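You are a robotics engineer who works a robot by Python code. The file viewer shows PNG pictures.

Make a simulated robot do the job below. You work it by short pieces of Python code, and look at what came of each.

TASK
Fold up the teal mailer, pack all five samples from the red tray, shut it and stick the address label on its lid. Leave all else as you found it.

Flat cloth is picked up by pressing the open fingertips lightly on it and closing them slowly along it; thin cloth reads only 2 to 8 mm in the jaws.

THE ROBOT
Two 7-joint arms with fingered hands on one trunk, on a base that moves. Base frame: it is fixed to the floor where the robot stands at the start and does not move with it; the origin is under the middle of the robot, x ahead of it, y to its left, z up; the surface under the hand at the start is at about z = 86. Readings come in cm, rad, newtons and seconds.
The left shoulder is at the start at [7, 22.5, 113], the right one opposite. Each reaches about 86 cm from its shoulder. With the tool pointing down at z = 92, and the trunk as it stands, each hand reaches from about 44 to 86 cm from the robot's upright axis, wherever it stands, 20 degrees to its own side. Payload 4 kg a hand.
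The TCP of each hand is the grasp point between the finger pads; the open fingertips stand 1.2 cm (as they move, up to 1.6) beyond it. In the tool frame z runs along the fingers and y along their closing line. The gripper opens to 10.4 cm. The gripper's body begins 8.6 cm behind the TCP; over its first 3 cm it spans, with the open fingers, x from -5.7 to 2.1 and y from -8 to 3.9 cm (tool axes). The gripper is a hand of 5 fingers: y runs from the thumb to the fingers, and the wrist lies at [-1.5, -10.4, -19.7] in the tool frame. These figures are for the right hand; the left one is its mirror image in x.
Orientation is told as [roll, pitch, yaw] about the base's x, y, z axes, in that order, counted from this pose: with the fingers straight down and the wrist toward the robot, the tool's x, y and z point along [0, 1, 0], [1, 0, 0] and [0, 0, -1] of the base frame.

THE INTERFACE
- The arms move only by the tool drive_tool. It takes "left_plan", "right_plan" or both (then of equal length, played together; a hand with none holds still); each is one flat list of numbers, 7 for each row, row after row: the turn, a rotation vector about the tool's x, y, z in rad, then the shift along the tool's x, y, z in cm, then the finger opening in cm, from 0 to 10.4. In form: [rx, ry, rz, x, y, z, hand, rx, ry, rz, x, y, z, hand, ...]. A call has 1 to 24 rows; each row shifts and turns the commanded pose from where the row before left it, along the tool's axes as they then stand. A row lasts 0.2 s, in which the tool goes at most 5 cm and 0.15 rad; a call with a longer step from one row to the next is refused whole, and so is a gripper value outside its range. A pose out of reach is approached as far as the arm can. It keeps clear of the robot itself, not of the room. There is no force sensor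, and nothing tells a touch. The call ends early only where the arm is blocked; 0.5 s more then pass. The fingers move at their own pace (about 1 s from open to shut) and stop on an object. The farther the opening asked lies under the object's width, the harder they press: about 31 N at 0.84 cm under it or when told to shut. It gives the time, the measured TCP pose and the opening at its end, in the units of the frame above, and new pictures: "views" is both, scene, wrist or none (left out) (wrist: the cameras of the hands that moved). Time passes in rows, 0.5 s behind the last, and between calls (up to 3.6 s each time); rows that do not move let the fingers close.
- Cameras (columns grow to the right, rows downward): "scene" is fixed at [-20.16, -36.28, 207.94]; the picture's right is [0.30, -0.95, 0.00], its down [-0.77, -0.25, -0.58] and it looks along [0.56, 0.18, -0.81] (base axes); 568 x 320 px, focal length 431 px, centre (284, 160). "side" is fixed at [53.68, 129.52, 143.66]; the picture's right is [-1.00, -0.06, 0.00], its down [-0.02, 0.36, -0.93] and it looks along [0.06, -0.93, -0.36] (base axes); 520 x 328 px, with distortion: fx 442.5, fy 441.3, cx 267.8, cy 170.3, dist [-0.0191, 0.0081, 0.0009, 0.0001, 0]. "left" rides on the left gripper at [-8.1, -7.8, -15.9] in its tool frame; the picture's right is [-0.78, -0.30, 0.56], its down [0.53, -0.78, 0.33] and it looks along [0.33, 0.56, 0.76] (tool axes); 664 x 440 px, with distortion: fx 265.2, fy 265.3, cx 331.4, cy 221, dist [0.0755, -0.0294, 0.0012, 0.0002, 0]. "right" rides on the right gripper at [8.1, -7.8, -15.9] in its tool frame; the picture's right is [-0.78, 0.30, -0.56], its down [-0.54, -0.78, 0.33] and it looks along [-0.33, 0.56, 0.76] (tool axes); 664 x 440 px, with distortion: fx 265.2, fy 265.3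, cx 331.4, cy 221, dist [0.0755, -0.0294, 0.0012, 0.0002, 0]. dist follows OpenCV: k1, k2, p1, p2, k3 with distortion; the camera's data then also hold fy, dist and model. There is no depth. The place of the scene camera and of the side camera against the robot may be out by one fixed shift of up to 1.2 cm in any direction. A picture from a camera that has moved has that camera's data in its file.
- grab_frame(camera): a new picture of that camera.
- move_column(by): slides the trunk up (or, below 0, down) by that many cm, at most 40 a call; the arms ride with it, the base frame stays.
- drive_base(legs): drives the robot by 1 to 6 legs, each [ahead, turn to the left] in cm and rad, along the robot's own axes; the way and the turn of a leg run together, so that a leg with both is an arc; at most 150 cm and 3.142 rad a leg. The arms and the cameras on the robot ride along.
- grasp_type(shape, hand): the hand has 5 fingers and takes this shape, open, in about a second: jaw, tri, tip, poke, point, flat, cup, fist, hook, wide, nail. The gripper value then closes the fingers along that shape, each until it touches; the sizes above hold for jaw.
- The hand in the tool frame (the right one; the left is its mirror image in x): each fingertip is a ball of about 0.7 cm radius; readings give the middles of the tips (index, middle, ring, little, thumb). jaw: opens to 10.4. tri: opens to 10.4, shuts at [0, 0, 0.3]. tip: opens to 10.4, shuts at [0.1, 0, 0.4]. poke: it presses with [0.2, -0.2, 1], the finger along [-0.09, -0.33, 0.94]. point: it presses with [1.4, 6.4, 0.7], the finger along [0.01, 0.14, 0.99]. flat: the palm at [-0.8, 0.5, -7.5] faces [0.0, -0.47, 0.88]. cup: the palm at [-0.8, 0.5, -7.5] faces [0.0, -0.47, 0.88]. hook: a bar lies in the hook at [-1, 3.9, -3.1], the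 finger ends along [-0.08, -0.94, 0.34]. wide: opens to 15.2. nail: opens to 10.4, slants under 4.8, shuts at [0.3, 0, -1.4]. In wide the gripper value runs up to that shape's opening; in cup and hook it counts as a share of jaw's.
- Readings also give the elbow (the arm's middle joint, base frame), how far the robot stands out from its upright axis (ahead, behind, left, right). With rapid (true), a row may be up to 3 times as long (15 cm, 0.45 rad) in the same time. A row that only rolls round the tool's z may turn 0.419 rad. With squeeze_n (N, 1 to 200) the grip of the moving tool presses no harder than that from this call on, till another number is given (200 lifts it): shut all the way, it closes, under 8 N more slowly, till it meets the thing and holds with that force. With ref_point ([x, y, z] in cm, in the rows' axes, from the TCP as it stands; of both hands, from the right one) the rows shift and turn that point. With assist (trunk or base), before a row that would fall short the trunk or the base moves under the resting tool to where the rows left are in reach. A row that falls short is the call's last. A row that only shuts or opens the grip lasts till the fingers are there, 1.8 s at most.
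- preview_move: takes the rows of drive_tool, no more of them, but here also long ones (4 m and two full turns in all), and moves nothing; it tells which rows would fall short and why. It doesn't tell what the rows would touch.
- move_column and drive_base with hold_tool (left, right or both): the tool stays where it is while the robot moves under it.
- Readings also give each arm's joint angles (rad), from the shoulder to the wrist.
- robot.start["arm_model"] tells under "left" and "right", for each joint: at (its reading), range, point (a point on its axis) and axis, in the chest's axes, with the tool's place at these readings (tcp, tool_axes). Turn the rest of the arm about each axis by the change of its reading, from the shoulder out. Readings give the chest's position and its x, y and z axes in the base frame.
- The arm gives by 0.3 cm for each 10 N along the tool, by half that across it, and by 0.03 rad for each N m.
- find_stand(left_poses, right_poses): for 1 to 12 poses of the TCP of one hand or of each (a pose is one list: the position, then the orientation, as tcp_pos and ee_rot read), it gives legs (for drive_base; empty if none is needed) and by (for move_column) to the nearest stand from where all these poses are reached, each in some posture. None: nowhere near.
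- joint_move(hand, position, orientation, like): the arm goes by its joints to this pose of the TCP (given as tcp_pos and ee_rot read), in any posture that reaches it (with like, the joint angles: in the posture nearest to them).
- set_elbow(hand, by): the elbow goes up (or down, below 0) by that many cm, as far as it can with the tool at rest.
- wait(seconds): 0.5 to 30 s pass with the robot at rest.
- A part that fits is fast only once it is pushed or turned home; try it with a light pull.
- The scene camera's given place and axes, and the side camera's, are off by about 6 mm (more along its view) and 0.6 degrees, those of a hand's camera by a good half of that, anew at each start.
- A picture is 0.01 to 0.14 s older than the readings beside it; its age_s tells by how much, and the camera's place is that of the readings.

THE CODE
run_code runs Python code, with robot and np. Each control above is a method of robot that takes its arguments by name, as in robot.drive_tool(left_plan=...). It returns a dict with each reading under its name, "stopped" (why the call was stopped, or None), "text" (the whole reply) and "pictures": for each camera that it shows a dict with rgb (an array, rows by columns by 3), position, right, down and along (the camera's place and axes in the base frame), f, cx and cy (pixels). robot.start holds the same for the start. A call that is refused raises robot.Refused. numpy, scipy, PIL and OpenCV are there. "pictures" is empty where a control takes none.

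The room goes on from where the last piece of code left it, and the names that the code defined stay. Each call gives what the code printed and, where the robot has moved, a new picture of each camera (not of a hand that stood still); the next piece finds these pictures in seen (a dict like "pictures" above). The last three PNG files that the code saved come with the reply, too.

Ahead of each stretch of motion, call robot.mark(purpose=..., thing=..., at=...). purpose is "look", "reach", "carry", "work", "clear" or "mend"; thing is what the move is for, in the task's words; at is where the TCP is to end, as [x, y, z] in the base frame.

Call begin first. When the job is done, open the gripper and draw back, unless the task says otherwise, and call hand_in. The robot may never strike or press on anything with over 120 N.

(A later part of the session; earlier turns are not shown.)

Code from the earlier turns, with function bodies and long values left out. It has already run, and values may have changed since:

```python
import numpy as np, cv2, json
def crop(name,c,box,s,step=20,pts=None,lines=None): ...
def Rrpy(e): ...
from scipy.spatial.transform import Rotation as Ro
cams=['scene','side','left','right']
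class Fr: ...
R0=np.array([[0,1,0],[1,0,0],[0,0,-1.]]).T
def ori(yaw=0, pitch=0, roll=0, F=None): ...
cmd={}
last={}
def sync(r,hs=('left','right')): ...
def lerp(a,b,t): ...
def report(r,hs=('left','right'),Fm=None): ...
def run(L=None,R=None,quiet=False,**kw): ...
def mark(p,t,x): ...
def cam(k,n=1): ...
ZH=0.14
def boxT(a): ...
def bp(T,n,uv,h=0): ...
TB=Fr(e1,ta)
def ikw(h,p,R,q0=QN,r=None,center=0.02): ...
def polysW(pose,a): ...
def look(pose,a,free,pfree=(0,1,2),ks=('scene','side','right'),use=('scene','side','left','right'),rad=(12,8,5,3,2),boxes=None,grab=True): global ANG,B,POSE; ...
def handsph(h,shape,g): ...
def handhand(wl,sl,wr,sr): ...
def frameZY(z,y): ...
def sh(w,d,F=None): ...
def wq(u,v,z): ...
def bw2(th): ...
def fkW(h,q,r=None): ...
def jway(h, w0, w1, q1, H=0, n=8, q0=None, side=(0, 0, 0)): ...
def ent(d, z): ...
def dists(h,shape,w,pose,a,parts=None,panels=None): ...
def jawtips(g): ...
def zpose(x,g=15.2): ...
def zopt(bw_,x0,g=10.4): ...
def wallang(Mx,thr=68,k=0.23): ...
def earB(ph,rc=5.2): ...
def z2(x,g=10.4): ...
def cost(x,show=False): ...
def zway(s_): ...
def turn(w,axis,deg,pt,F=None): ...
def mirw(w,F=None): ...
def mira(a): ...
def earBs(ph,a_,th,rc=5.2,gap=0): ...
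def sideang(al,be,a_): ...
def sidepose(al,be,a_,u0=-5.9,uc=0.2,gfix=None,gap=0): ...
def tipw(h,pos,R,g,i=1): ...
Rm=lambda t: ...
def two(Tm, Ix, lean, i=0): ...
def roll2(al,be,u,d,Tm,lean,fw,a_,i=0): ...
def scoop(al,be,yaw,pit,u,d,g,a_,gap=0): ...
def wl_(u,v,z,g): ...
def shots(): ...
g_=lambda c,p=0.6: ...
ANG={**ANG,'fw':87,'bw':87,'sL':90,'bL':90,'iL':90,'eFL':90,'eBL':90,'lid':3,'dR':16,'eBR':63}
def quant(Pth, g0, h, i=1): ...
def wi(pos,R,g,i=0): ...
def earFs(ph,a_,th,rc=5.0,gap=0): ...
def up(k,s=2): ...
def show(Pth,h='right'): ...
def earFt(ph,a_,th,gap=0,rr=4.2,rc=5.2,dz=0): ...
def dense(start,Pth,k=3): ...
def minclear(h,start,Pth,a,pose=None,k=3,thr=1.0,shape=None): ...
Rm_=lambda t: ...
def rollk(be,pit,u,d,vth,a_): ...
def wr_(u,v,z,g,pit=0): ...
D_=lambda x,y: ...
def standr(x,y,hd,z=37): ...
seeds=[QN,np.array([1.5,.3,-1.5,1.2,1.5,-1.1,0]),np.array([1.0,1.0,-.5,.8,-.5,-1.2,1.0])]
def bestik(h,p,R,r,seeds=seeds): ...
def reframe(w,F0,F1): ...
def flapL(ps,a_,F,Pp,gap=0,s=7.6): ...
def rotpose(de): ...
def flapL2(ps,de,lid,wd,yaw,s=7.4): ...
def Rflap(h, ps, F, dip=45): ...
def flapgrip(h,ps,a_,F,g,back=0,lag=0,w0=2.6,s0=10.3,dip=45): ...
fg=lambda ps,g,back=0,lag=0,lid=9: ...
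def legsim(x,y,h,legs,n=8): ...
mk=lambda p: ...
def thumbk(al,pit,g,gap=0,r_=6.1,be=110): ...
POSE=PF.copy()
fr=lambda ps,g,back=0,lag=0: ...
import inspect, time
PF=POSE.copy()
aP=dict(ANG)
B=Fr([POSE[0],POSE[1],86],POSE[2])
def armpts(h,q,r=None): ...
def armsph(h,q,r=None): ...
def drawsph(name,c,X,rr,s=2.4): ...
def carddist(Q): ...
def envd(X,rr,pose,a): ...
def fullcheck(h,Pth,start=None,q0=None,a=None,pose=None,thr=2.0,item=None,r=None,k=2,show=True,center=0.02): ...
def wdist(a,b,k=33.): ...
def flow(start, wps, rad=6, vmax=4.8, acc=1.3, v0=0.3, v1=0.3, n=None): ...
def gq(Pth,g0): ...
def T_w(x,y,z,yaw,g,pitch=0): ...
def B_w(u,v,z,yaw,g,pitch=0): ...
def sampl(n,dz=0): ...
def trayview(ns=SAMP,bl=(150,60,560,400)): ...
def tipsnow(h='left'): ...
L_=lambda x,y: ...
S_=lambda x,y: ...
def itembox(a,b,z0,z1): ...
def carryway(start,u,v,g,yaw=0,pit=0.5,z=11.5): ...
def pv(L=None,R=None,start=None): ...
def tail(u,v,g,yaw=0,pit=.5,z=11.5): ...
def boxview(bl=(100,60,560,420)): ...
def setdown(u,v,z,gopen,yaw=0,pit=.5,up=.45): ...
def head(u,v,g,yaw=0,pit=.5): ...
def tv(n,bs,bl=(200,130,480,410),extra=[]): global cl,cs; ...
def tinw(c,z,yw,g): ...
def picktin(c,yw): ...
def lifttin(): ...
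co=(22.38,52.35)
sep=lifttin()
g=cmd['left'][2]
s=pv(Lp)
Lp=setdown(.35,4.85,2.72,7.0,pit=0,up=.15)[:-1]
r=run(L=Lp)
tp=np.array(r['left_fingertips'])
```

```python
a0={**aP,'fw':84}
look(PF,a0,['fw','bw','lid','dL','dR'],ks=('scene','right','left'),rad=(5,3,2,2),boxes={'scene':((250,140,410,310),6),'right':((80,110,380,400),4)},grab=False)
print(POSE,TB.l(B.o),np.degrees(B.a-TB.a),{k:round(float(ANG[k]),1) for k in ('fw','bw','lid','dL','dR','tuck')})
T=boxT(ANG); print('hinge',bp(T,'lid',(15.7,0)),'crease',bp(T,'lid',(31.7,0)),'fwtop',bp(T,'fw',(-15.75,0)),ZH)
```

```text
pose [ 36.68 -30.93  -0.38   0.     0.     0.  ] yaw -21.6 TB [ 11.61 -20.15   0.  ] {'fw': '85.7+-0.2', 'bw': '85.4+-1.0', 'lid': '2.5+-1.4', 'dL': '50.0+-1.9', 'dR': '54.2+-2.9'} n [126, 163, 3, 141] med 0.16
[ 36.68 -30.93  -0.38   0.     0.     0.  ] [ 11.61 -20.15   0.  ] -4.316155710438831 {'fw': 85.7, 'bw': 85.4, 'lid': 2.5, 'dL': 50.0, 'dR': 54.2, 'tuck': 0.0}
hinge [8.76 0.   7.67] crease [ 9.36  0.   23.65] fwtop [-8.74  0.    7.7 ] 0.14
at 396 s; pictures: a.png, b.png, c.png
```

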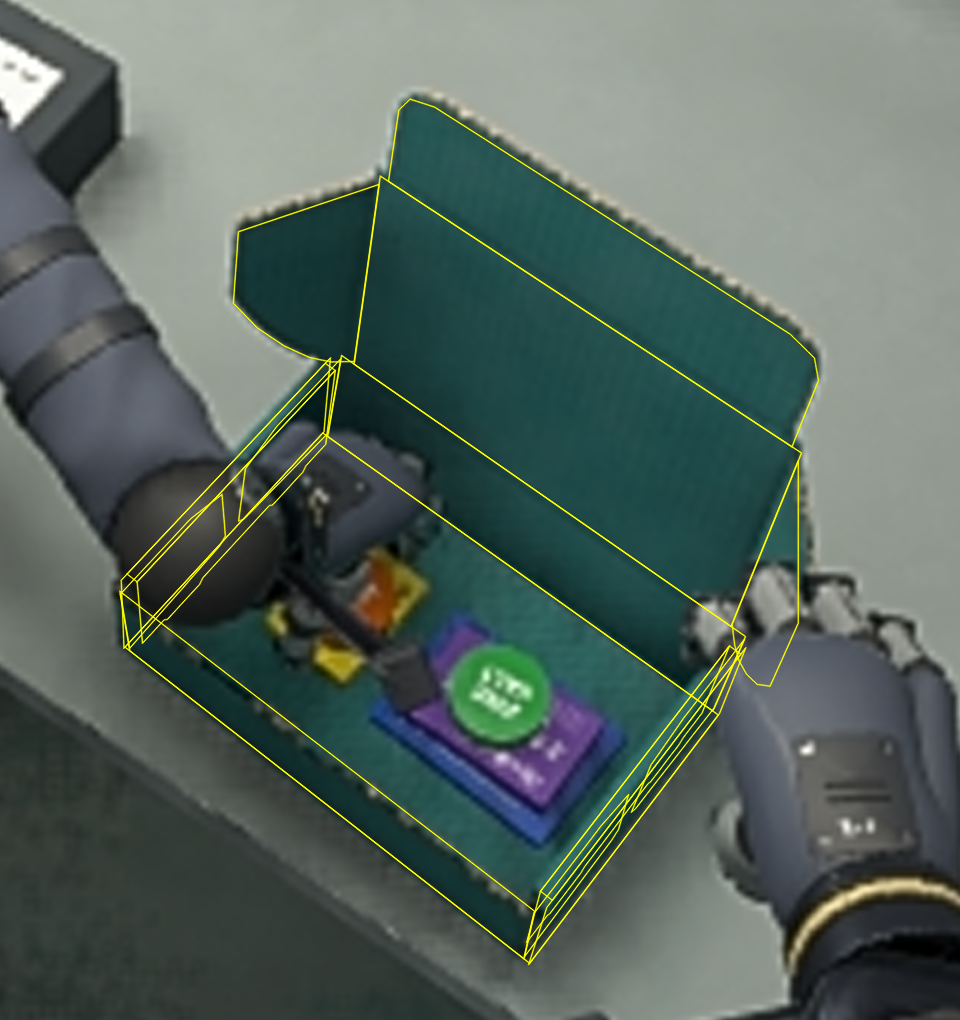

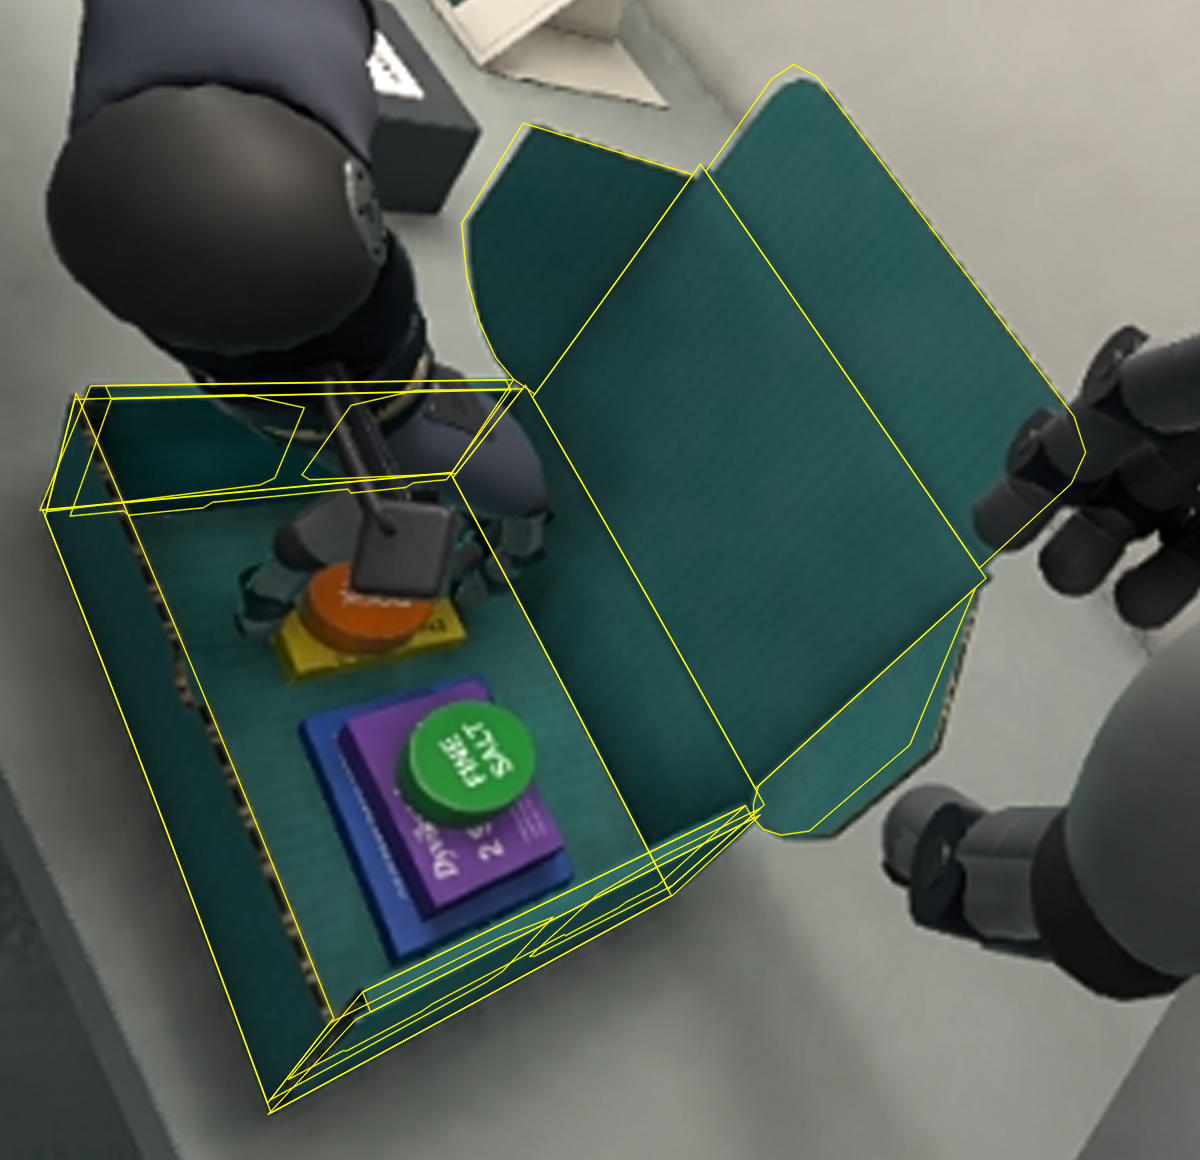

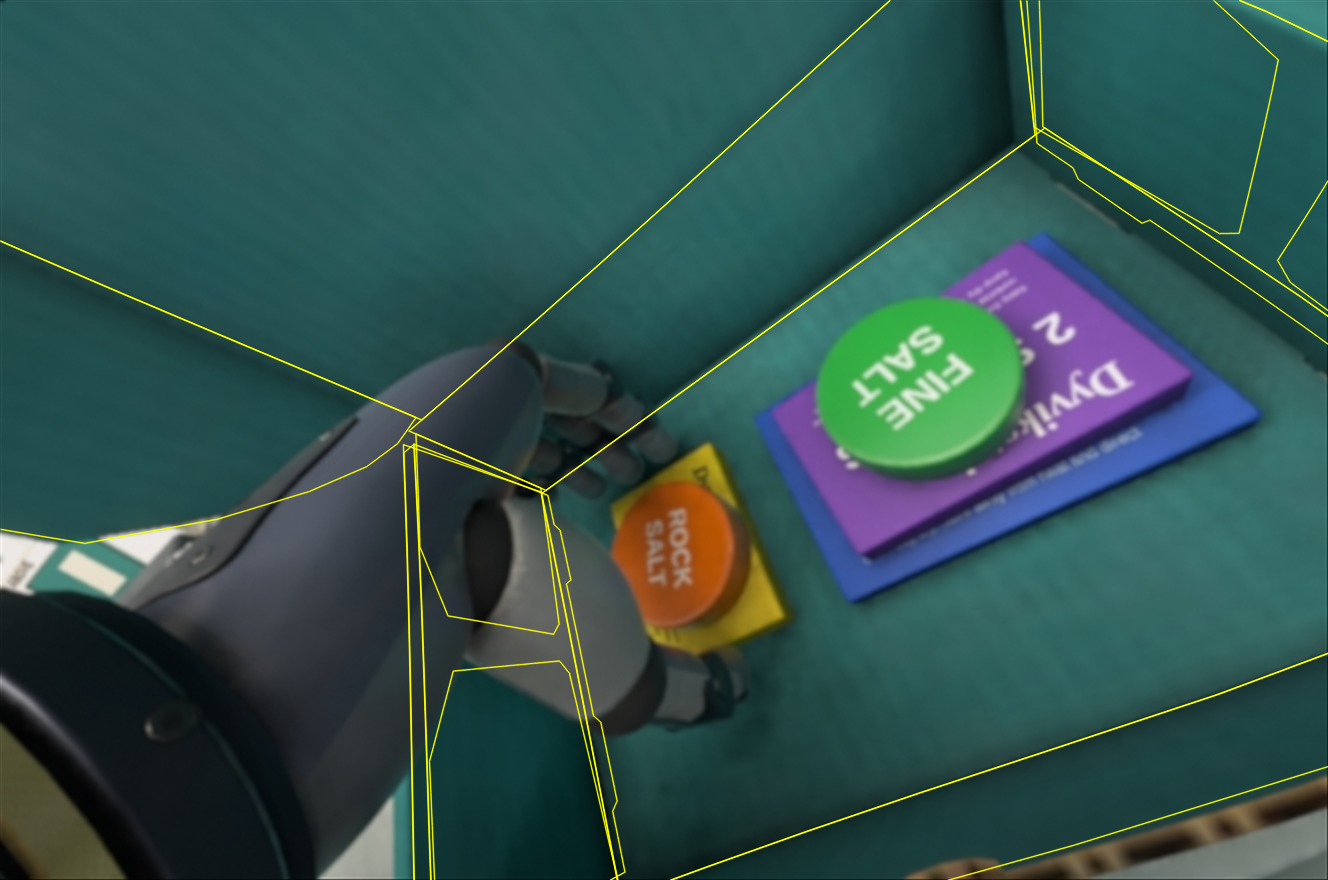

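```python
PF=PF.copy(); B=Fr([PF[0],PF[1],86],PF[2]); PF[:2]=B.w([-.05,.08,0])[:2]; POSE=PF.copy(); B=Fr([PF[0],PF[1],86],PF[2])
aP={**ANG,'fw':85.3,'bw':86,'lid':1.7,'dL':48.5,'dR':47.5,'tuck':0}; ANG=dict(aP)
def Ry(d): return Ro.from_euler('y',d,degrees=True).as_matrix()
def ang_(th,tau=None,psi=None,bw=None):
    a=dict(aP); a['bw']=a['bw'] if bw is None else bw; a['lid']=180-th-a['bw']
    if tau is not None: a['tuck']=tau
    if psi is not None: a['dL']=a['dR']=psi
    return a
def tuckgrip(th,tau,lead,g,v0=-2,beta=25,r0=4.1,back=0):
    a=ang_(th,tau); T=boxT(a); R0_=frameZY([0,-np.sin(np.radians(beta)),-np.cos(np.radians(beta))],[1,0,0]); R=B.R@Ry(-(90-th+tau+lead))@R0_
    return (B.w(bp(T,'tuck',(31.7+r0,v0)))-R[:,2]*(.35+back),R,g),a
TH0=180-aP['bw']-aP['lid']; print(TH0)
for v0,beta in ((-2,25),(-4,25),(-3,15)):
    seq=[(TH0-2*t/103,t,np.interp(t,[0,15,50,103],[0,7,7,-12])) for t in np.linspace(0,103,12)]
    W=[tuckgrip(th,t,l,0,v0,beta) for th,t,l in seq]; q,e,m,el=bestik('right',W[0][0][0],W[0][0][1],last['r'],seeds=[np.array(last['r']['right_joint angles'])]); print(v0,beta,q.round(2),round(e,2),round(m,2),TB.l(el).round(0))
    fullcheck('right',[w for w,a in W[1:]],start=W[0][0],q0=q,a=[a for w,a in W[1:]],k=1,thr=3)
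```

```text
92.3
-2 25 [-1.14  2.57  1.36  1.76  1.23 -1.56  1.03] 10.41 0.0 [ -8. -45.  48.]
right rows 11 ikerr 73.07 margin (np.float64(0.0), 0.0) maxdq/row 1.15 q [-1.15  2.57  1.03  2.09 -1.84 -2.01  0.49] elbow [ -8. -46.  47.] {'tuck': (-0.2, 'ring', 4.0), 'lid': (2.9, 'idx', 10.0), 'fw': (2.3, 'wrist', 10.0)}
-4 25 [-1.11  2.57  1.32  1.77  1.24 -1.52  1.  ] 7.58 0.0 [ -9. -45.  49.]
right rows 11 ikerr 60.91 margin (np.float64(0.0), 0.0) maxdq/row 0.92 q [-1.15  2.57  0.97  2.15 -1.71 -2.01  0.74] elbow [ -8. -46.  47.] {'tuck': (-0.2, 'ring', 4.0), 'lid': (2.9, 'idx', 10.0), 'fw': (2.3, 'wrist', 10.0)}
-3 15 [-1.06  2.57  1.26  1.77  1.35 -1.35  1.05] 4.52 0.0 [ -9. -45.  50.]
right rows 11 ikerr 37.68 margin (np.float64(0.0), 0.0) maxdq/row 0.29 q [-1.15  2.57  0.81  2.22 -1.19 -2.01  1.57] elbow [ -8. -46.  47.] {'tuck': (-0.2, 'lit', 1.0), 'fw': (2.9, 'wrist', 10.0)}
at 396 s; pictures: none, as the robot has not moved
```

```python
def sidepose(h,th,g=9.0,s=9.5,w=5.2,dv=0,fr=2.5,fv=8.3,tau=50,bw=None,psi=91):
    # thumb on the dust flap's outer face, index on the tuck's outer face
    sg=1 if h=='left' else -1; a=ang_(th,tau,psi,bw); T=boxT(a); k='dL' if h=='left' else 'dR'
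    Tc=bp(T,k,(15.7+s,sg*(11.48+w)),-.92); Fc=bp(T,'tuck',(31.7+fr,sg*fv),-.82)
    y=Fc-Tc; D=np.linalg.norm(y); y/=D; z=np.array([0,-sg,0.]); z-=y*(z@y); R=frameZY(z,y); g=D-1.5
    tp=jawtips(g)*([-1,1,1] if h=='left' else 1)
    return (B.w(Tc-R@tp[4]+[0,sg*dv,0]),B.R@R,g),a
def straddle(th,tau,r,D=8.0,v=0,bw=90,yaw=0):
    a=ang_(th,tau,90,bw); T=boxT(a); Tc=bp(T,'tuck',(31.7+r,v),-.95); ss=np.linspace(6,16,200); Fs=np.array([bp(T,'lid',(15.7+s,v),-.82) for s in ss]); i=np.argmin(np.abs(np.linalg.norm(Fs-Tc,axis=1)-D)); y=(Fs[i]-Tc)/np.linalg.norm(Fs[i]-Tc)
    R=frameZY(np.cross([0,1,0],y),y); g=D-1.5
    return (B.w(Tc-R@jawtips(g)[4]),B.R@R,g),a,ss[i]
seq=[(TH0-2*t/103,t,np.interp(t,[0,15,50,103],[0,7,7,-12])) for t in np.linspace(0,103,6)]
SEQ={'R_tuck':('right',[tuckgrip(th,t,l,0,-3,22)[0] for th,t,l in seq]),
     'R_side':('right',[sidepose('right',th)[0] for th in (90,75,60,42)]),
     'L_side':('left',[sidepose('left',th)[0] for th in (90,75,60,42)]),
     'R_str':('right',[straddle(42,50,5.8)[0],straddle(40,80,5)[0],straddle(35,103,4.2)[0],straddle(18,103,4.2)[0]]),
     'L_back':('left',[(B.w([9.2,0,4]),ori(-90,0,0,B),8)])}
rs=np.random.RandomState(0); SEEDS=seeds+[np.array([rs.uniform(-.5,2),rs.uniform(0,1.8),rs.uniform(-2,1.5),rs.uniform(1,2.2),rs.uniform(-2,2),rs.uniform(-1.5,1),rs.uniform(-1.5,1.5)]) for i in range(7)]
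def seqm(h,W,r):
    best=(-9,None,None)
    for s in SEEDS:
        q=s; mm=9; Qs=[]
        for w in W:
            q,e,m,el=ikw(h,w[0],w[1],q0=q,r=r); mm=min(mm,m if e<.1 else -e/10); Qs.append(q)
            if mm<best[0]: break
        if mm>best[0]: best=(mm,Qs[0],Qs[-1])
    return best
t0=time.time()
for st_ in ((-32.2,.3,-12.9,37),(-32.2,.3,-12.9,48),(-37,-19,-4,37),(-37,-19,-4,48)):
    r=standr(*st_); print(st_)
    for n,(h,W) in SEQ.items():
        m,q0,q1=seqm(h,W,r); print('   ',n,round(m,2),q0.round(1),q1.round(1))
print(time.time()-t0)
```

```text
(-32.2, 0.3, -12.9, 37)
    R_tuck 0.15 [ 2.   0.5 -1.7  1.8  1.2 -1.5  1. ] [ 0.2  0.4 -0.9  2.  -1.8 -1.1  1.6]
    R_side 0.39 [ 1.2  0.8 -1.5  1.1  0.1  1.5  1.7] [ 0.8  1.  -1.1  1.3 -0.1  1.6  0.8]
    L_side 0.64 [ 0.4  0.3 -0.3  1.7  2.  -1.  -0.8] [ 0.1  0.3 -0.2  1.9  2.  -1.2 -1.8]
    R_str 0.01 [ 1.7  0.8 -1.7  2.3  1.1 -1.4  1.5] [ 0.9  0.8 -1.4  2.5 -0.  -1.5  1.4]
    L_back 0.58 [ 1.2  0.2 -1.3  1.2  1.5 -1.  -0.5] [ 1.2  0.2 -1.3  1.2  1.5 -1.  -0.5]
(-32.2, 0.3, -12.9, 48)
    R_tuck 0.31 [ 1.7  0.5 -1.8  1.8  1.  -1.5  1.1] [ 0.2  0.4 -1.   1.7 -1.9 -1.3  1.9]
    R_side 0.23 [ 1.   0.6 -1.5  0.7  0.1  1.7  1.5] [ 0.8  0.8 -1.3  0.9 -0.2  1.8  0.6]
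    L_side 0.94 [ 1.   0.7 -1.6  1.5  0.5  0.8  1. ] [ 0.5  0.7 -1.2  1.6 -0.1  0.9  0.5]
    R_str 0.18 [ 1.1  0.8 -1.4  2.3  0.7 -1.6  1.3] [ 0.4  0.8 -1.2  2.3 -0.4 -1.2  1.3]
    L_back 0.5 [ 1.   0.1 -1.4  1.   1.5 -0.8 -0.8] [ 1.   0.1 -1.4  1.   1.5 -0.8 -0.8]
(-37, -19, -4, 37)
    R_tuck -0.66 [ 1.2 -0.3 -0.6  1.4 -0.2 -2.   0.3] [ 0.4  0.  -1.1  1.6 -1.8 -1.4  1.4]
    R_side 0.88 [ 1.2  0.8 -1.6  1.4  0.3  1.   1.4] [ 0.7  0.9 -1.1  1.6 -0.1  1.1  0.8]
    L_side 0.77 [ 1.2  0.9 -1.6  1.3  0.3  1.1  1.5] [ 0.7  1.  -1.1  1.6 -0.1  1.2  0.8]
    R_str 0.34 [ 2.   0.2 -1.9  2.1 -1.8  1.4 -1.3] [ 1.8 -0.  -2.2  2.2 -2.5  1.6 -0.7]
    L_back 0.8 [ 1.2  0.4 -1.4  1.2 -1.4  1.1  2.2] [ 1.2  0.4 -1.4  1.2 -1.4  1.1  2.2]
(-37, -19, -4, 48)
    R_tuck 0.03 [ 1.2  0.  -1.1  1.5  0.3 -2.   0.8] [ 0.3 -0.  -1.1  1.3 -1.9 -1.5  1.7]
    R_side 0.74 [ 1.   0.7 -1.6  1.1  0.3  1.2  1.3] [ 0.6  0.7 -1.1  1.3 -0.2  1.3  0.6]
    L_side 0.6 [ 1.   0.7 -1.5  1.1  0.2  1.3  1.4] [ 0.6  0.8 -1.1  1.2 -0.2  1.4  0.6]
    R_str 0.38 [ 1.5  0.3 -1.8  2.   0.9 -1.5  1.9] [ 0.4  0.2 -1.3  2.  -0.5 -1.6  1.3]
    L_back 0.7 [ 1.2  0.3 -1.6  1.  -1.2  0.9  1.9] [ 1.2  0.3 -1.6  1.  -1.2  0.9  1.9]
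69.21920561790466
at 396 s; pictures: none, as the robot has not moved
```

```python
mark('clear','teal mailer',cmd['left'][0]+[0,0,9])
r=robot.move_column(by=9); last['r']=r; print(r['stopped'],r['chest position'],r['left_tcp_pos'],r['right_tcp_pos'],r['left_joint angles'],r['right_joint angles'])
old=dict(cmd); sync(r); print(cmd['left'][0]-old['left'][0],cmd['right'][0]-old['right'][0])
pre=tuckgrip(TH0,0,0,4.4,-3,22,back=6)[0]; w0=tuckgrip(TH0,0,0,4.4,-3,22)[0]
print(B.l(cmd['right'][0]).round(1),B.l(pre[0]).round(1))
fold=[tuckgrip(th,t,l,4.4,-3,22)[0] for th,t,l in seq[1:]]
for name,wps in (('direct',[pre,w0]),('jway',jway('right',cmd['right'],pre,np.array([1.7,.5,-1.8,1.8,1,-1.5,1.1]))+[w0])):
    Rp=flow(cmd['right'],wps,rad=3); print(name,len(Rp),pv(R=Rp),'|',pv(R=Rp+fold)); print(np.array([B.l(w[0]) for w in wps]).round(0).tolist())
```

```text
None [0.83, 1.37, 131.81] [39.09, -26.62, 97.74] [22.41, -43.51, 129.77] [1.335, 0.141, -1.787, 1.798, 0.667, -1.592, 1.908] [0.075, 1.318, 0.532, 2.173, 1.979, -1.162, -0.248]
[ 0.12 -0.17  8.87] [ 0.06 -0.06  8.85]
[ -8.6 -17.2  43.8] [ 9.7 -0.6 33.6]
direct 12 t: row 9, 10 (row 9: joint 1, 2 at its end (1 is at the shoulder); short by 2.8 cm and 0.105 rad; another posture of the arm reaches the last po | t: row 9, 10, 11, 12, 13, 14, 15, 16, 17 (row 9: joint 1, 2 at its end (1 is at the shoulder); short by 2.8 cm and 0.105 rad; another posture of
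[[10.0, -1.0, 34.0], [9.0, -3.0, 28.0]]
jway 17 t: row 11, 12, 13, 14, 15 (row 11: joint 1, 2 at its end (1 is at the shoulder); short by 0.5 cm and 0.052 rad; another posture of the arm reach | t: row 11, 12, 13, 14, 15, 16, 17, 18, 19, 20, 21, 22 (row 11: joint 1, 2 at its end (1 is at the shoulder); short by 0.5 cm and 0.052 rad; anot
[[-6.0, -16.0, 41.0], [-4.0, -13.0, 39.0], [-1.0, -8.0, 37.0], [1.0, -3.0, 35.0], [2.0, 1.0, 34.0], [4.0, 3.0, 32.0], [6.0, 3.0, 32.0], [10.0, -1.0, 34.0], [9.0, -3.0, 28.0]]
at 398 s; pictures: scene, right, left, side
```

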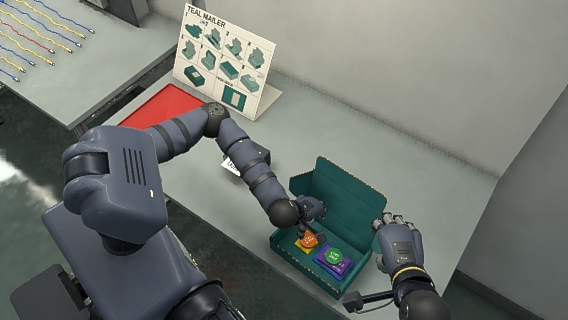

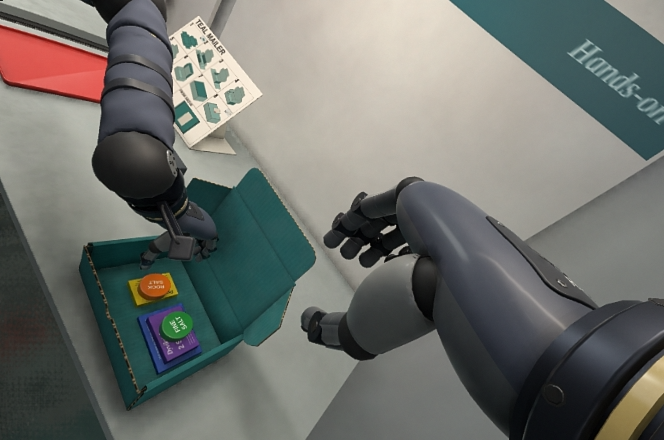

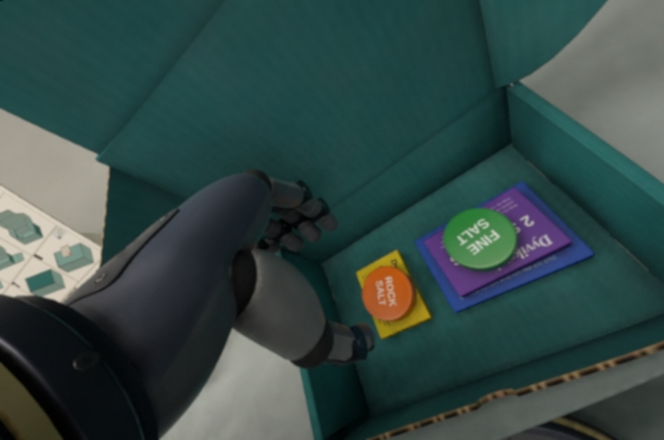

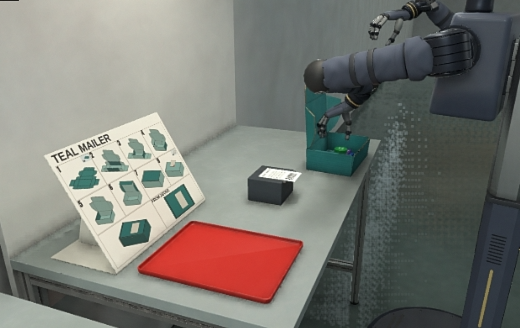

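```python
wl,a_=sidepose('left',TH0,w=5.6); print(B.l(wl[0]).round(1),(B.R.T@wl[1]).round(2).T,wl[2])
N,X,rr=handsph('left','jaw',wl[2]); print({k:round(v,2) for k,v in dists('left','jaw',wl,PF,a_,panels=['tuck','lid','dL','bL']).items()})
for p in ('idx','mid','ring','lit','th','thB','idxP','palm'): print(p,{k:round(v,2) for k,v in dists('left','jaw',wl,PF,a_,parts=[p],panels=['tuck','lid','dL']).items()})
preL=sh(wl,[2.8,5.8,0]); print(B.l(preL[0]+preL[1]@(jawtips(wl[2])[4]*[-1,1,1])))
s0=cmd['left']; mid1=lerp(s0,preL,.25); mid2=lerp(s0,preL,.7)
Lp=gq(flow(s0,[(B.w([-4.5,9,14.5]),mid1[1],7.0),(B.w([-3.5,21,19]),mid2[1],8.3),(B.w(B.l(preL[0])+[-1.5,5,0]),preL[1],preL[2]),preL],rad=[5,8,4],vmax=4.5),7.0)
q=fullcheck('left',Lp,thr=3); print(pv(Lp),pv(Lp+[wl]+[sidepose('left',th)[0] for th in (75,60,42)]))
print([handhand(preL,'jaw',w,'jaw') for w in [pre,w0]+fold])
```

```text
[ 5.8 10.5 21.8] [[ 0.88  0.   -0.47]
 [ 0.44 -0.38  0.82]
 [-0.18 -0.92 -0.34]] 8.997069441360196
{'tuck': -0.19, 'lid': 0.82, 'dL': 0.05, 'bL': 8.81}
idx {'tuck': -0.19, 'lid': 2.31, 'dL': 3.54}
mid {'tuck': 0.21, 'lid': 0.93, 'dL': 2.87}
ring {'tuck': 0.82, 'lid': 0.82, 'dL': 2.43}
lit {'tuck': 2.08, 'lid': 2.08, 'dL': 2.5}
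th {'tuck': 7.63, 'lid': 4.81, 'dL': 0.05}
thB {'tuck': 8.16, 'lid': 6.84, 'dL': 4.93}
idxP {'tuck': 1.81, 'lid': 3.54, 'dL': 4.14}
palm {'tuck': 4.78, 'lid': 4.78, 'dL': 4.98}
[ 6.25 18.1  17.39]
left rows 17 ikerr 0.00 margin (np.float64(0.15), 6.0) maxdq/row 0.29 q [ 0.78  0.78 -1.18  1.4   0.07  0.88  1.48] elbow [ 2. 38. 29.] {'lid': (1.7, 'mid', -0.5), 'dL': (1.6, 'ring', 6.0), 'tuck': (2.3, 'idx', 16.0)}
OK OK
['idx/idx 14.5', 'idx/palm 13.9', 'idx/palm 14.3', 'idx/idxP 14.8', 'idx/idx 15.2', 'th/cam 14.0', 'th/cam 12.8']
at 398 s; pictures: scene, side
```

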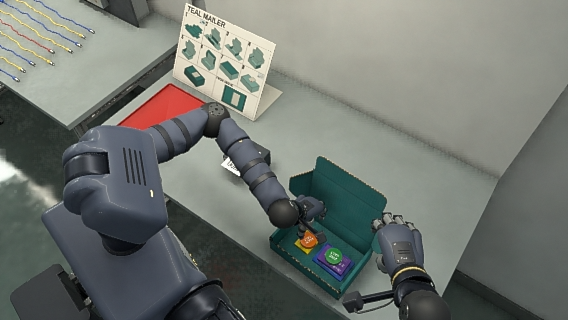

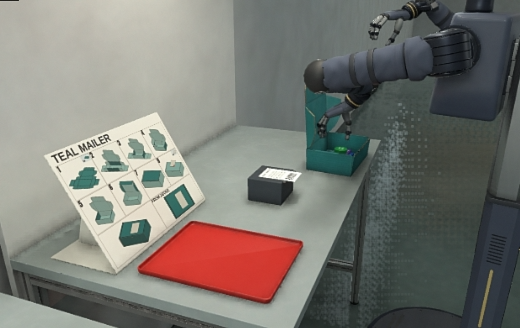

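```python
Lp=gq(flow(s0,[(B.w([-5,9,14.5]),mid1[1],7.0),(B.w([-4.5,22,19]),mid2[1],8.3),(B.w(B.l(preL[0])+[-1.5,5,0]),preL[1],preL[2]),preL],rad=[5,8,4],vmax=4.6),7.0)
assert pv(Lp)=='OK'; mark('reach','left dust flap of the teal mailer',preL[0]); r=run(L=Lp,squeeze_n=200); print(r['left_fingertips'],TB.l(np.array(r['left_elbow'])))
qa=np.array(r['right_joint angles'])
for off in ([0,0,0],[-2,0,2],[0,0,3]):
    p2=sh(pre,off); qb,e,m,el=ikw('right',p2[0],p2[1],q0=[1.7,.5,-1.8,1.8,1,-1.5,1.1]); out=[]
    for s_ in np.linspace(0,1,15):
        p_,R_=fkW('right',qa+(qb-qa)*s_); N,X,rr=handsph('right','jaw',4.4); X=p_+X@R_.T; D=envd(X,rr,PF,aP); out.append(round(min(d.min() for d in D.values()),1))
    print(off,qb.round(2),round(m,2),out)
print(robot.joint_move.__doc__)
```

```text
t 402.1
left tcp(B) [ 8.53 16.39 21.75] err [-0.07  0.05 -0.03] rot err [ 0.  0. -0.] w 8.61 q [ 0.53  0.64 -0.71  1.4  -0.42  0.92  1.8 ]
   tips(B) [[10.21, 14.08, 26.13], [11.76, 14.09, 25.36], [13.23, 14.34, 24.59], [14.68, 15.82, 24.21], [6.24, 18.26, 17.34]]
[[-0.58, 5.19, 0.35], [1.16, 5.23, 0.32], [2.81, 5.15, 0.08], [4.27, 4.9, -1.43], [0.06, -5.3, 0.18]] [-1.77 35.11 22.95]
[0, 0, 0] [ 1.94  0.4  -1.8   1.75  1.19 -1.5   1.09] 0.51 [np.float64(21.1), np.float64(18.9), np.float64(16.3), np.float64(13.5), np.float64(10.8), np.float64(8.5), np.float64(6.5), np.float64(5.1), np.float64(3.8), np.float64(2.7), np.float64(1.8), np.float64(0.8), np.float64(-0.1), np.float64(0.1), np.float64(3.0)]
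[-2, 0, 2] [ 2.01  0.42 -1.82  1.82  1.25 -1.51  1.11] 0.49 [np.float64(21.1), np.float64(19.0), np.float64(16.6), np.float64(14.1), np.float64(11.7), np.float64(9.7), np.float64(8.1), np.float64(6.9), np.float64(5.9), np.float64(5.0), np.float64(4.2), np.float64(3.3), np.float64(2.5), np.float64(2.0), np.float64(3.6)]
[0, 0, 3] [ 2.    0.39 -1.8   1.73  1.25 -1.51  1.05] 0.5 [np.float64(21.1), np.float64(19.0), np.float64(16.6), np.float64(14.0), np.float64(11.4), np.float64(9.2), np.float64(7.5), np.float64(6.2), np.float64(5.2), np.float64(4.2), np.float64(3.2), np.float64(2.4), np.float64(2.0), np.float64(2.6), np.float64(5.3)]
None
at 402 s; pictures: scene, left, side
```

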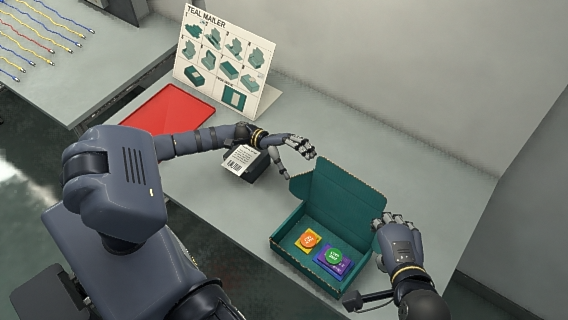

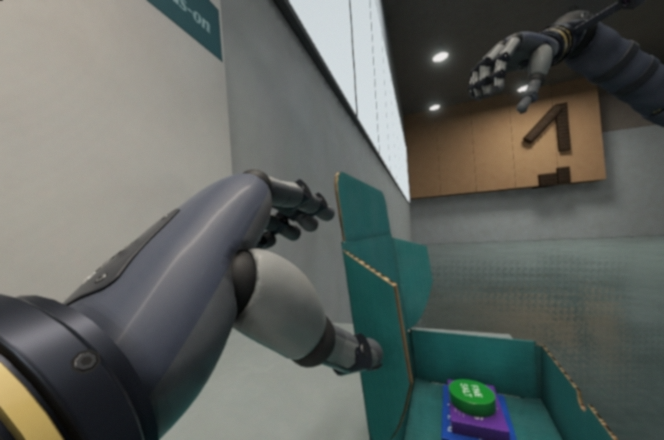

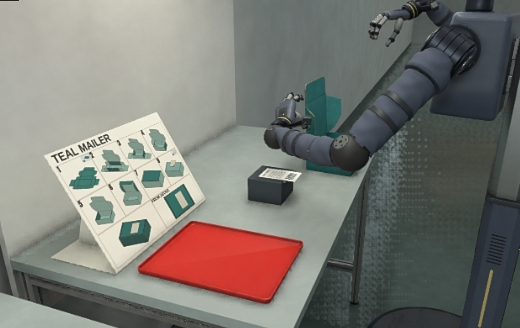

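```python
def rpy(R): return [float(x) for x in Ro.from_matrix(R@R0.T).as_euler('xyz')]
p2=sh(pre,[-4,0,4.4]); qb,e,m,el=ikw('right',p2[0],p2[1],q0=[1.7,.5,-1.8,1.8,1,-1.5,1.1]); print(qb.round(2),e,m,np.abs(Rrpy(rpy(p2[1]))-p2[1]).max())
mark('reach','tuck flap of the teal mailer',w0[0])
r=robot.joint_move(hand='right',position=[float(x) for x in p2[0]],orientation=rpy(p2[1]),like=[float(x) for x in qb]); last['r']=r
print(r['stopped'],r['time_s'],B.l(np.array(r['right_tcp_pos'])),r['right_joint angles'],r['chest position'],B.l(np.array(r['left_tcp_pos'])))
cmd['right']=(p2[0],p2[1],4.4); report(r,['right'])
def view3(a,bl=(280,130,600,440),br=(150,60,560,420),pose=None):
    for k in cams: last[k]=cam(k,3)
    L_=polysW(PF if pose is None else pose,a)
    crop('a.png',g_(last['left'],.75),bl,3.4,step=0,lines=L_); crop('b.png',g_(last['right'],.75),br,2.6,step=0,lines=L_); crop('c.png',g_(last['scene'],.85),(250,130,420,310),5.5,step=0,lines=L_)
view3(aP)
Rp=flow(cmd['right'],[pre,w0],rad=3,vmax=3); print(pv(R=Rp),pv(R=Rp+fold))
```

```text
[ 2.1   0.43 -1.82  1.87  1.33 -1.53  1.13] 1.2639047935119783e-06 0.47595273926677617 2.220446049250313e-16
None 406.5 [ 5.81 -0.68 37.93] [2.086, 0.438, -1.806, 1.868, 1.318, -1.541, 1.121] [0.72, 1.58, 131.67] [ 8.49 16.39 21.8 ]
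right tcp(B) [ 5.81 -0.68 37.93] err [ 0.09 -0.06 -0.11] rot err [-0.  0. -0.] w 4.38 q [ 2.09  0.44 -1.81  1.87  1.32 -1.54  1.12]
   tips(B) [[8.66, -0.28, 37.26], [8.72, -1.84, 37.87], [8.85, -3.27, 38.8], [9.05, -4.04, 40.51], [2.85, -0.83, 37.71]]
OK OK
at 407 s; pictures: scene, right, side, a.png, b.png, c.png
```

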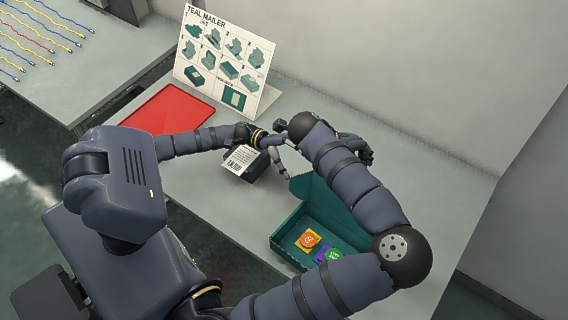

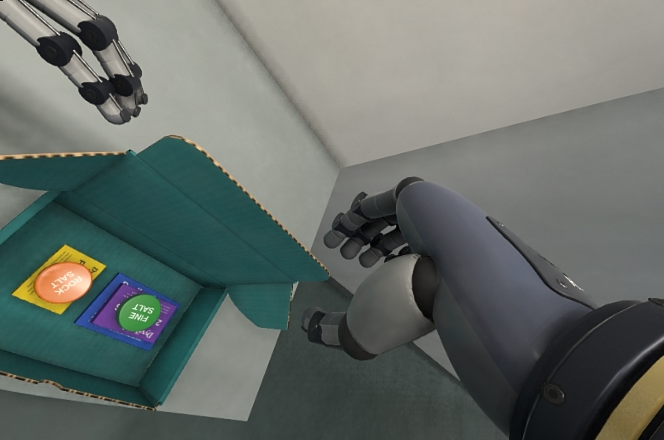

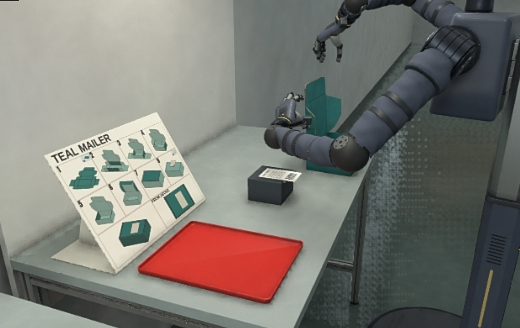

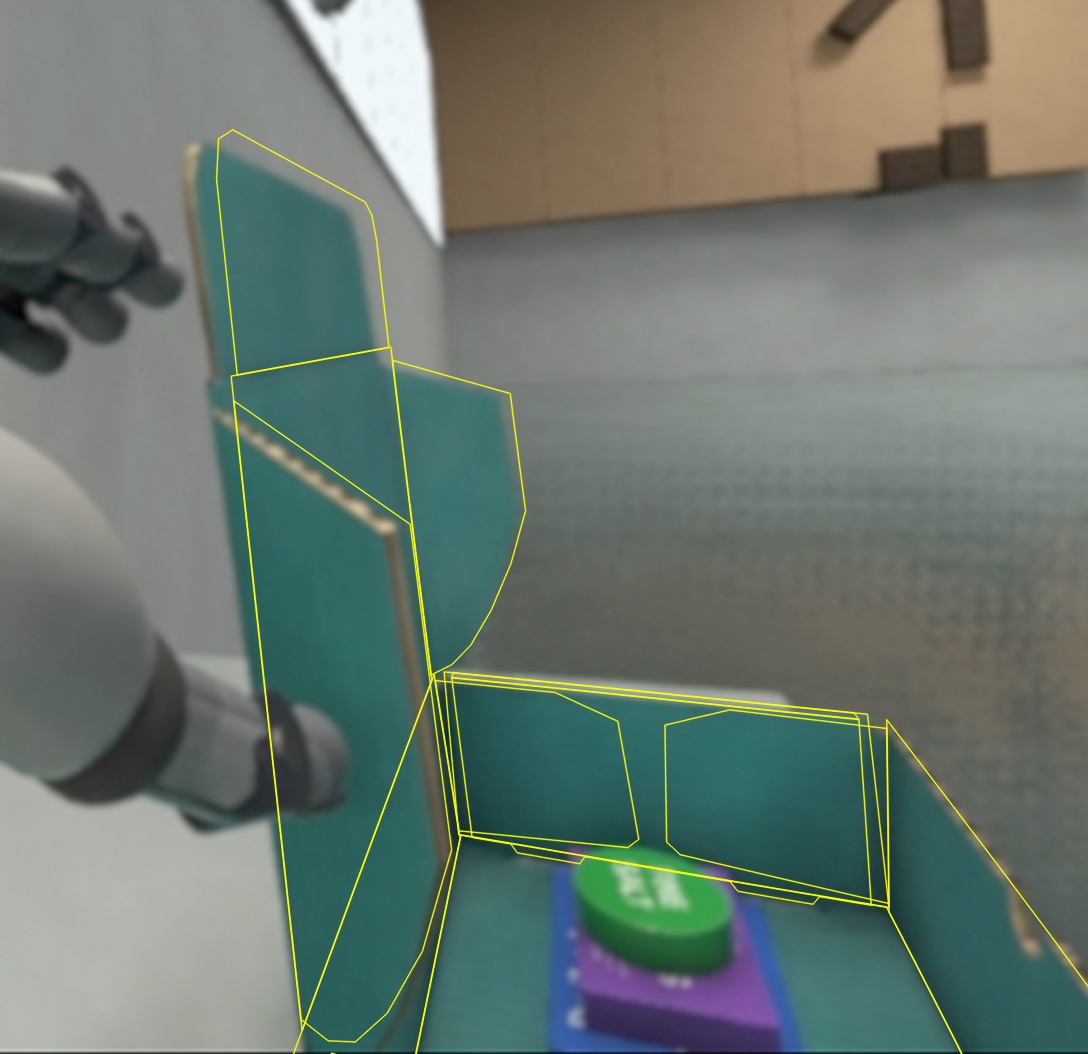

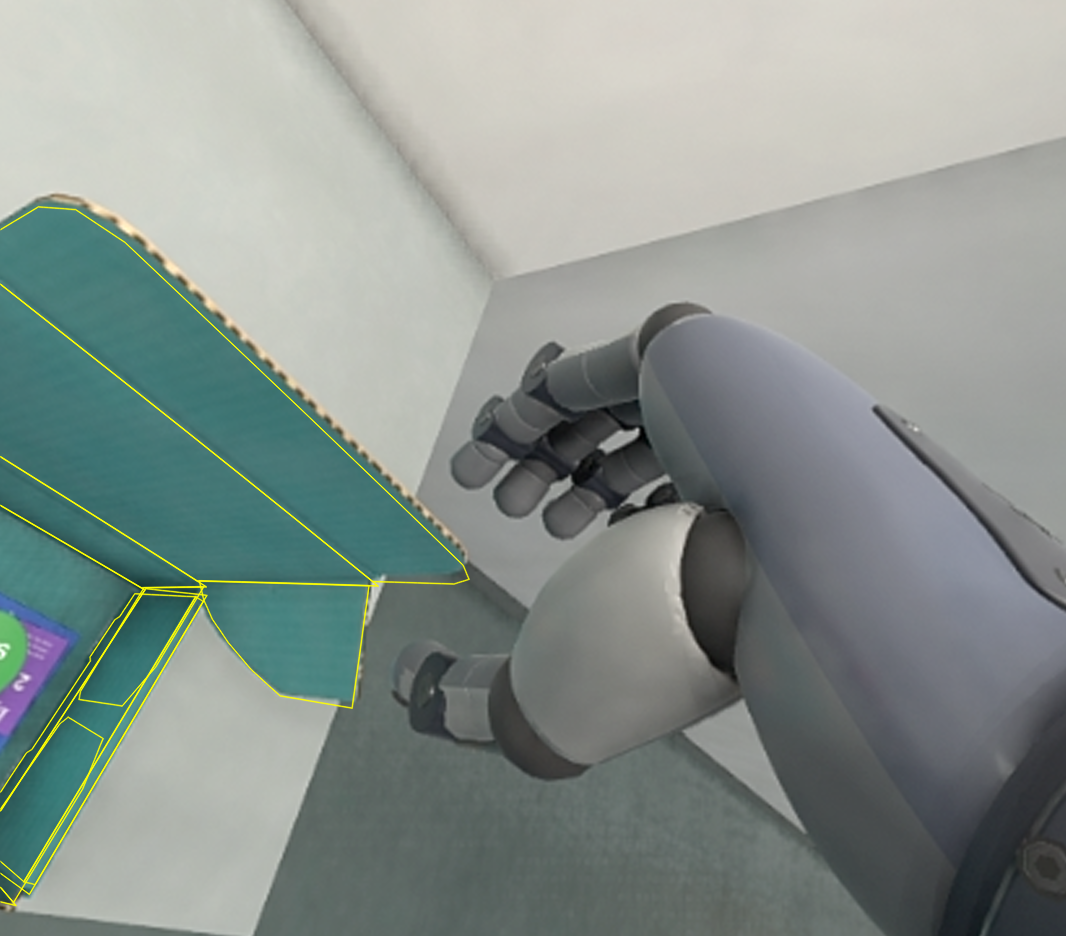

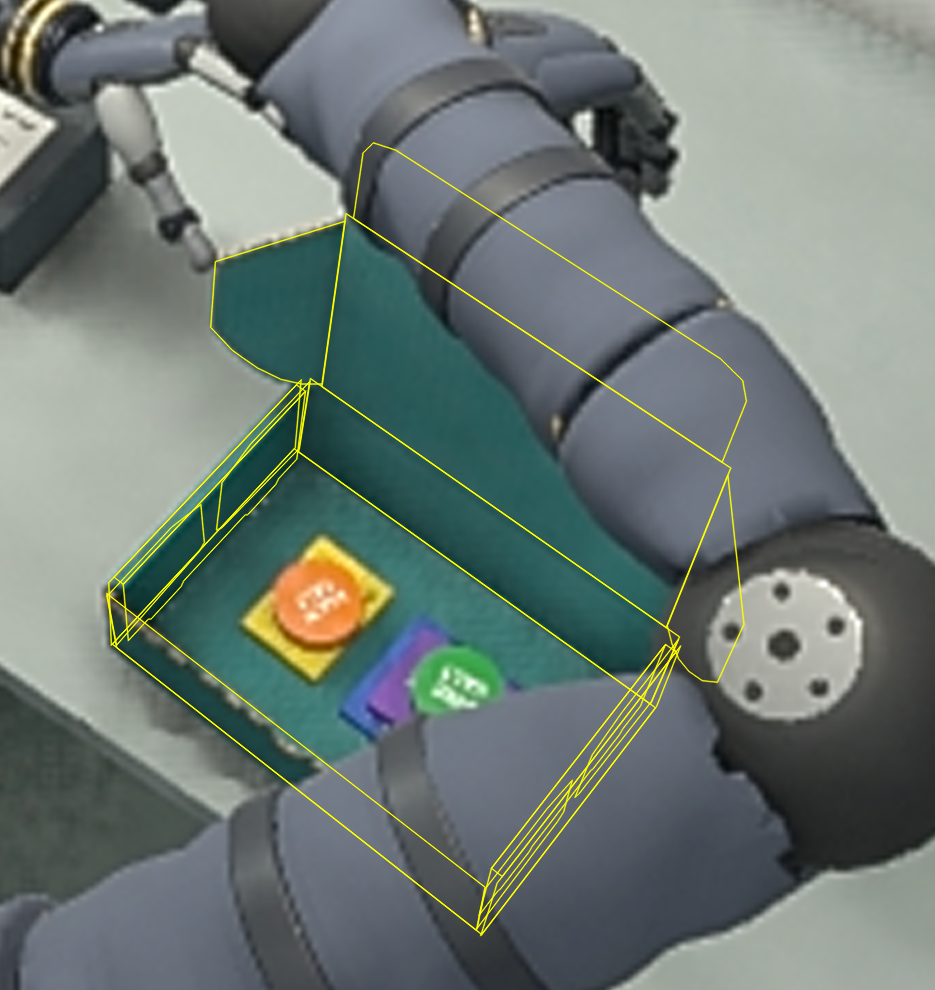

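```python
aP['lid']=-0.2; TH0=180-aP['bw']-aP['lid']
pre=tuckgrip(TH0,0,0,4.4,-3,22,back=6)[0]; w0=tuckgrip(TH0,0,0,4.4,-3,22,r0=4.0)[0]
Rp=flow(cmd['right'],[pre,w0],rad=3,vmax=3,acc=1); fullcheck('right',Rp,thr=2.5)
r=run(R=Rp+[(w0[0],w0[1],0)],squeeze_n=20); print(r['right_fingertips'],TB.l(np.array(r['right_elbow'])))
def tk(t): return (np.interp(t,[0,103],[TH0,91]),t,np.interp(t,[0,15,50,103],[0,7,7,-12]))
W=[tuckgrip(*tk(t),0,-3,22,r0=4.0) for t in np.linspace(0,103,16)[1:]]
fullcheck('right',[w for w,a in W],a=[a for w,a in W],k=1,thr=5); print(pv(R=[w for w,a in W]))
view3(aP)
```

```text
right rows 7 ikerr 0.00 margin (np.float64(0.48), -0.5) maxdq/row 0.07 q [ 1.79  0.45 -1.8   1.75  1.07 -1.47  1.06] elbow [ -4. -42.  52.] {'tuck': (2.0, 'idx', 3.5)}
t 410.1
right tcp(B) [10.17 -2.92 27.88] err [ 0.01 -0.05 -0.06] rot err [-0. -0.  0.] w 0.0 q [ 1.89  0.43 -1.92  1.76  1.14 -1.39  1.11]
   tips(B) [[10.7, -2.53, 27.33], [10.89, -4.07, 27.94], [10.84, -5.61, 28.74], [10.84, -6.42, 30.58], [9.56, -3.0, 27.73]]
[[0.55, 0.57, 0.33], [-1.11, 0.71, 0.33], [-2.84, 0.6, 0.18], [-4.28, 0.47, -1.21], [0.0, -0.6, 0.21]] [ -4.26 -41.4   54.74]
right rows 15 ikerr 0.00 margin (np.float64(0.26), 3.0) maxdq/row 0.52 q [ 0.19  0.38 -0.96  1.73 -1.89 -1.29  1.85] elbow [-26. -35.  15.] {'lid': (2.8, 'idx', 14.0), 'tuck': (-0.2, 'lit', 6.0), 'fw': (2.7, 'wrist', 14.0), 'sL': (4.4, 'cam', 14.0), 'bL': (4.3, 'cam', 14.0), 'iL': (4.3, 'cam', 14.0)}
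OK
at 410 s; pictures: scene, right, side, a.png, b.png, c.png
```

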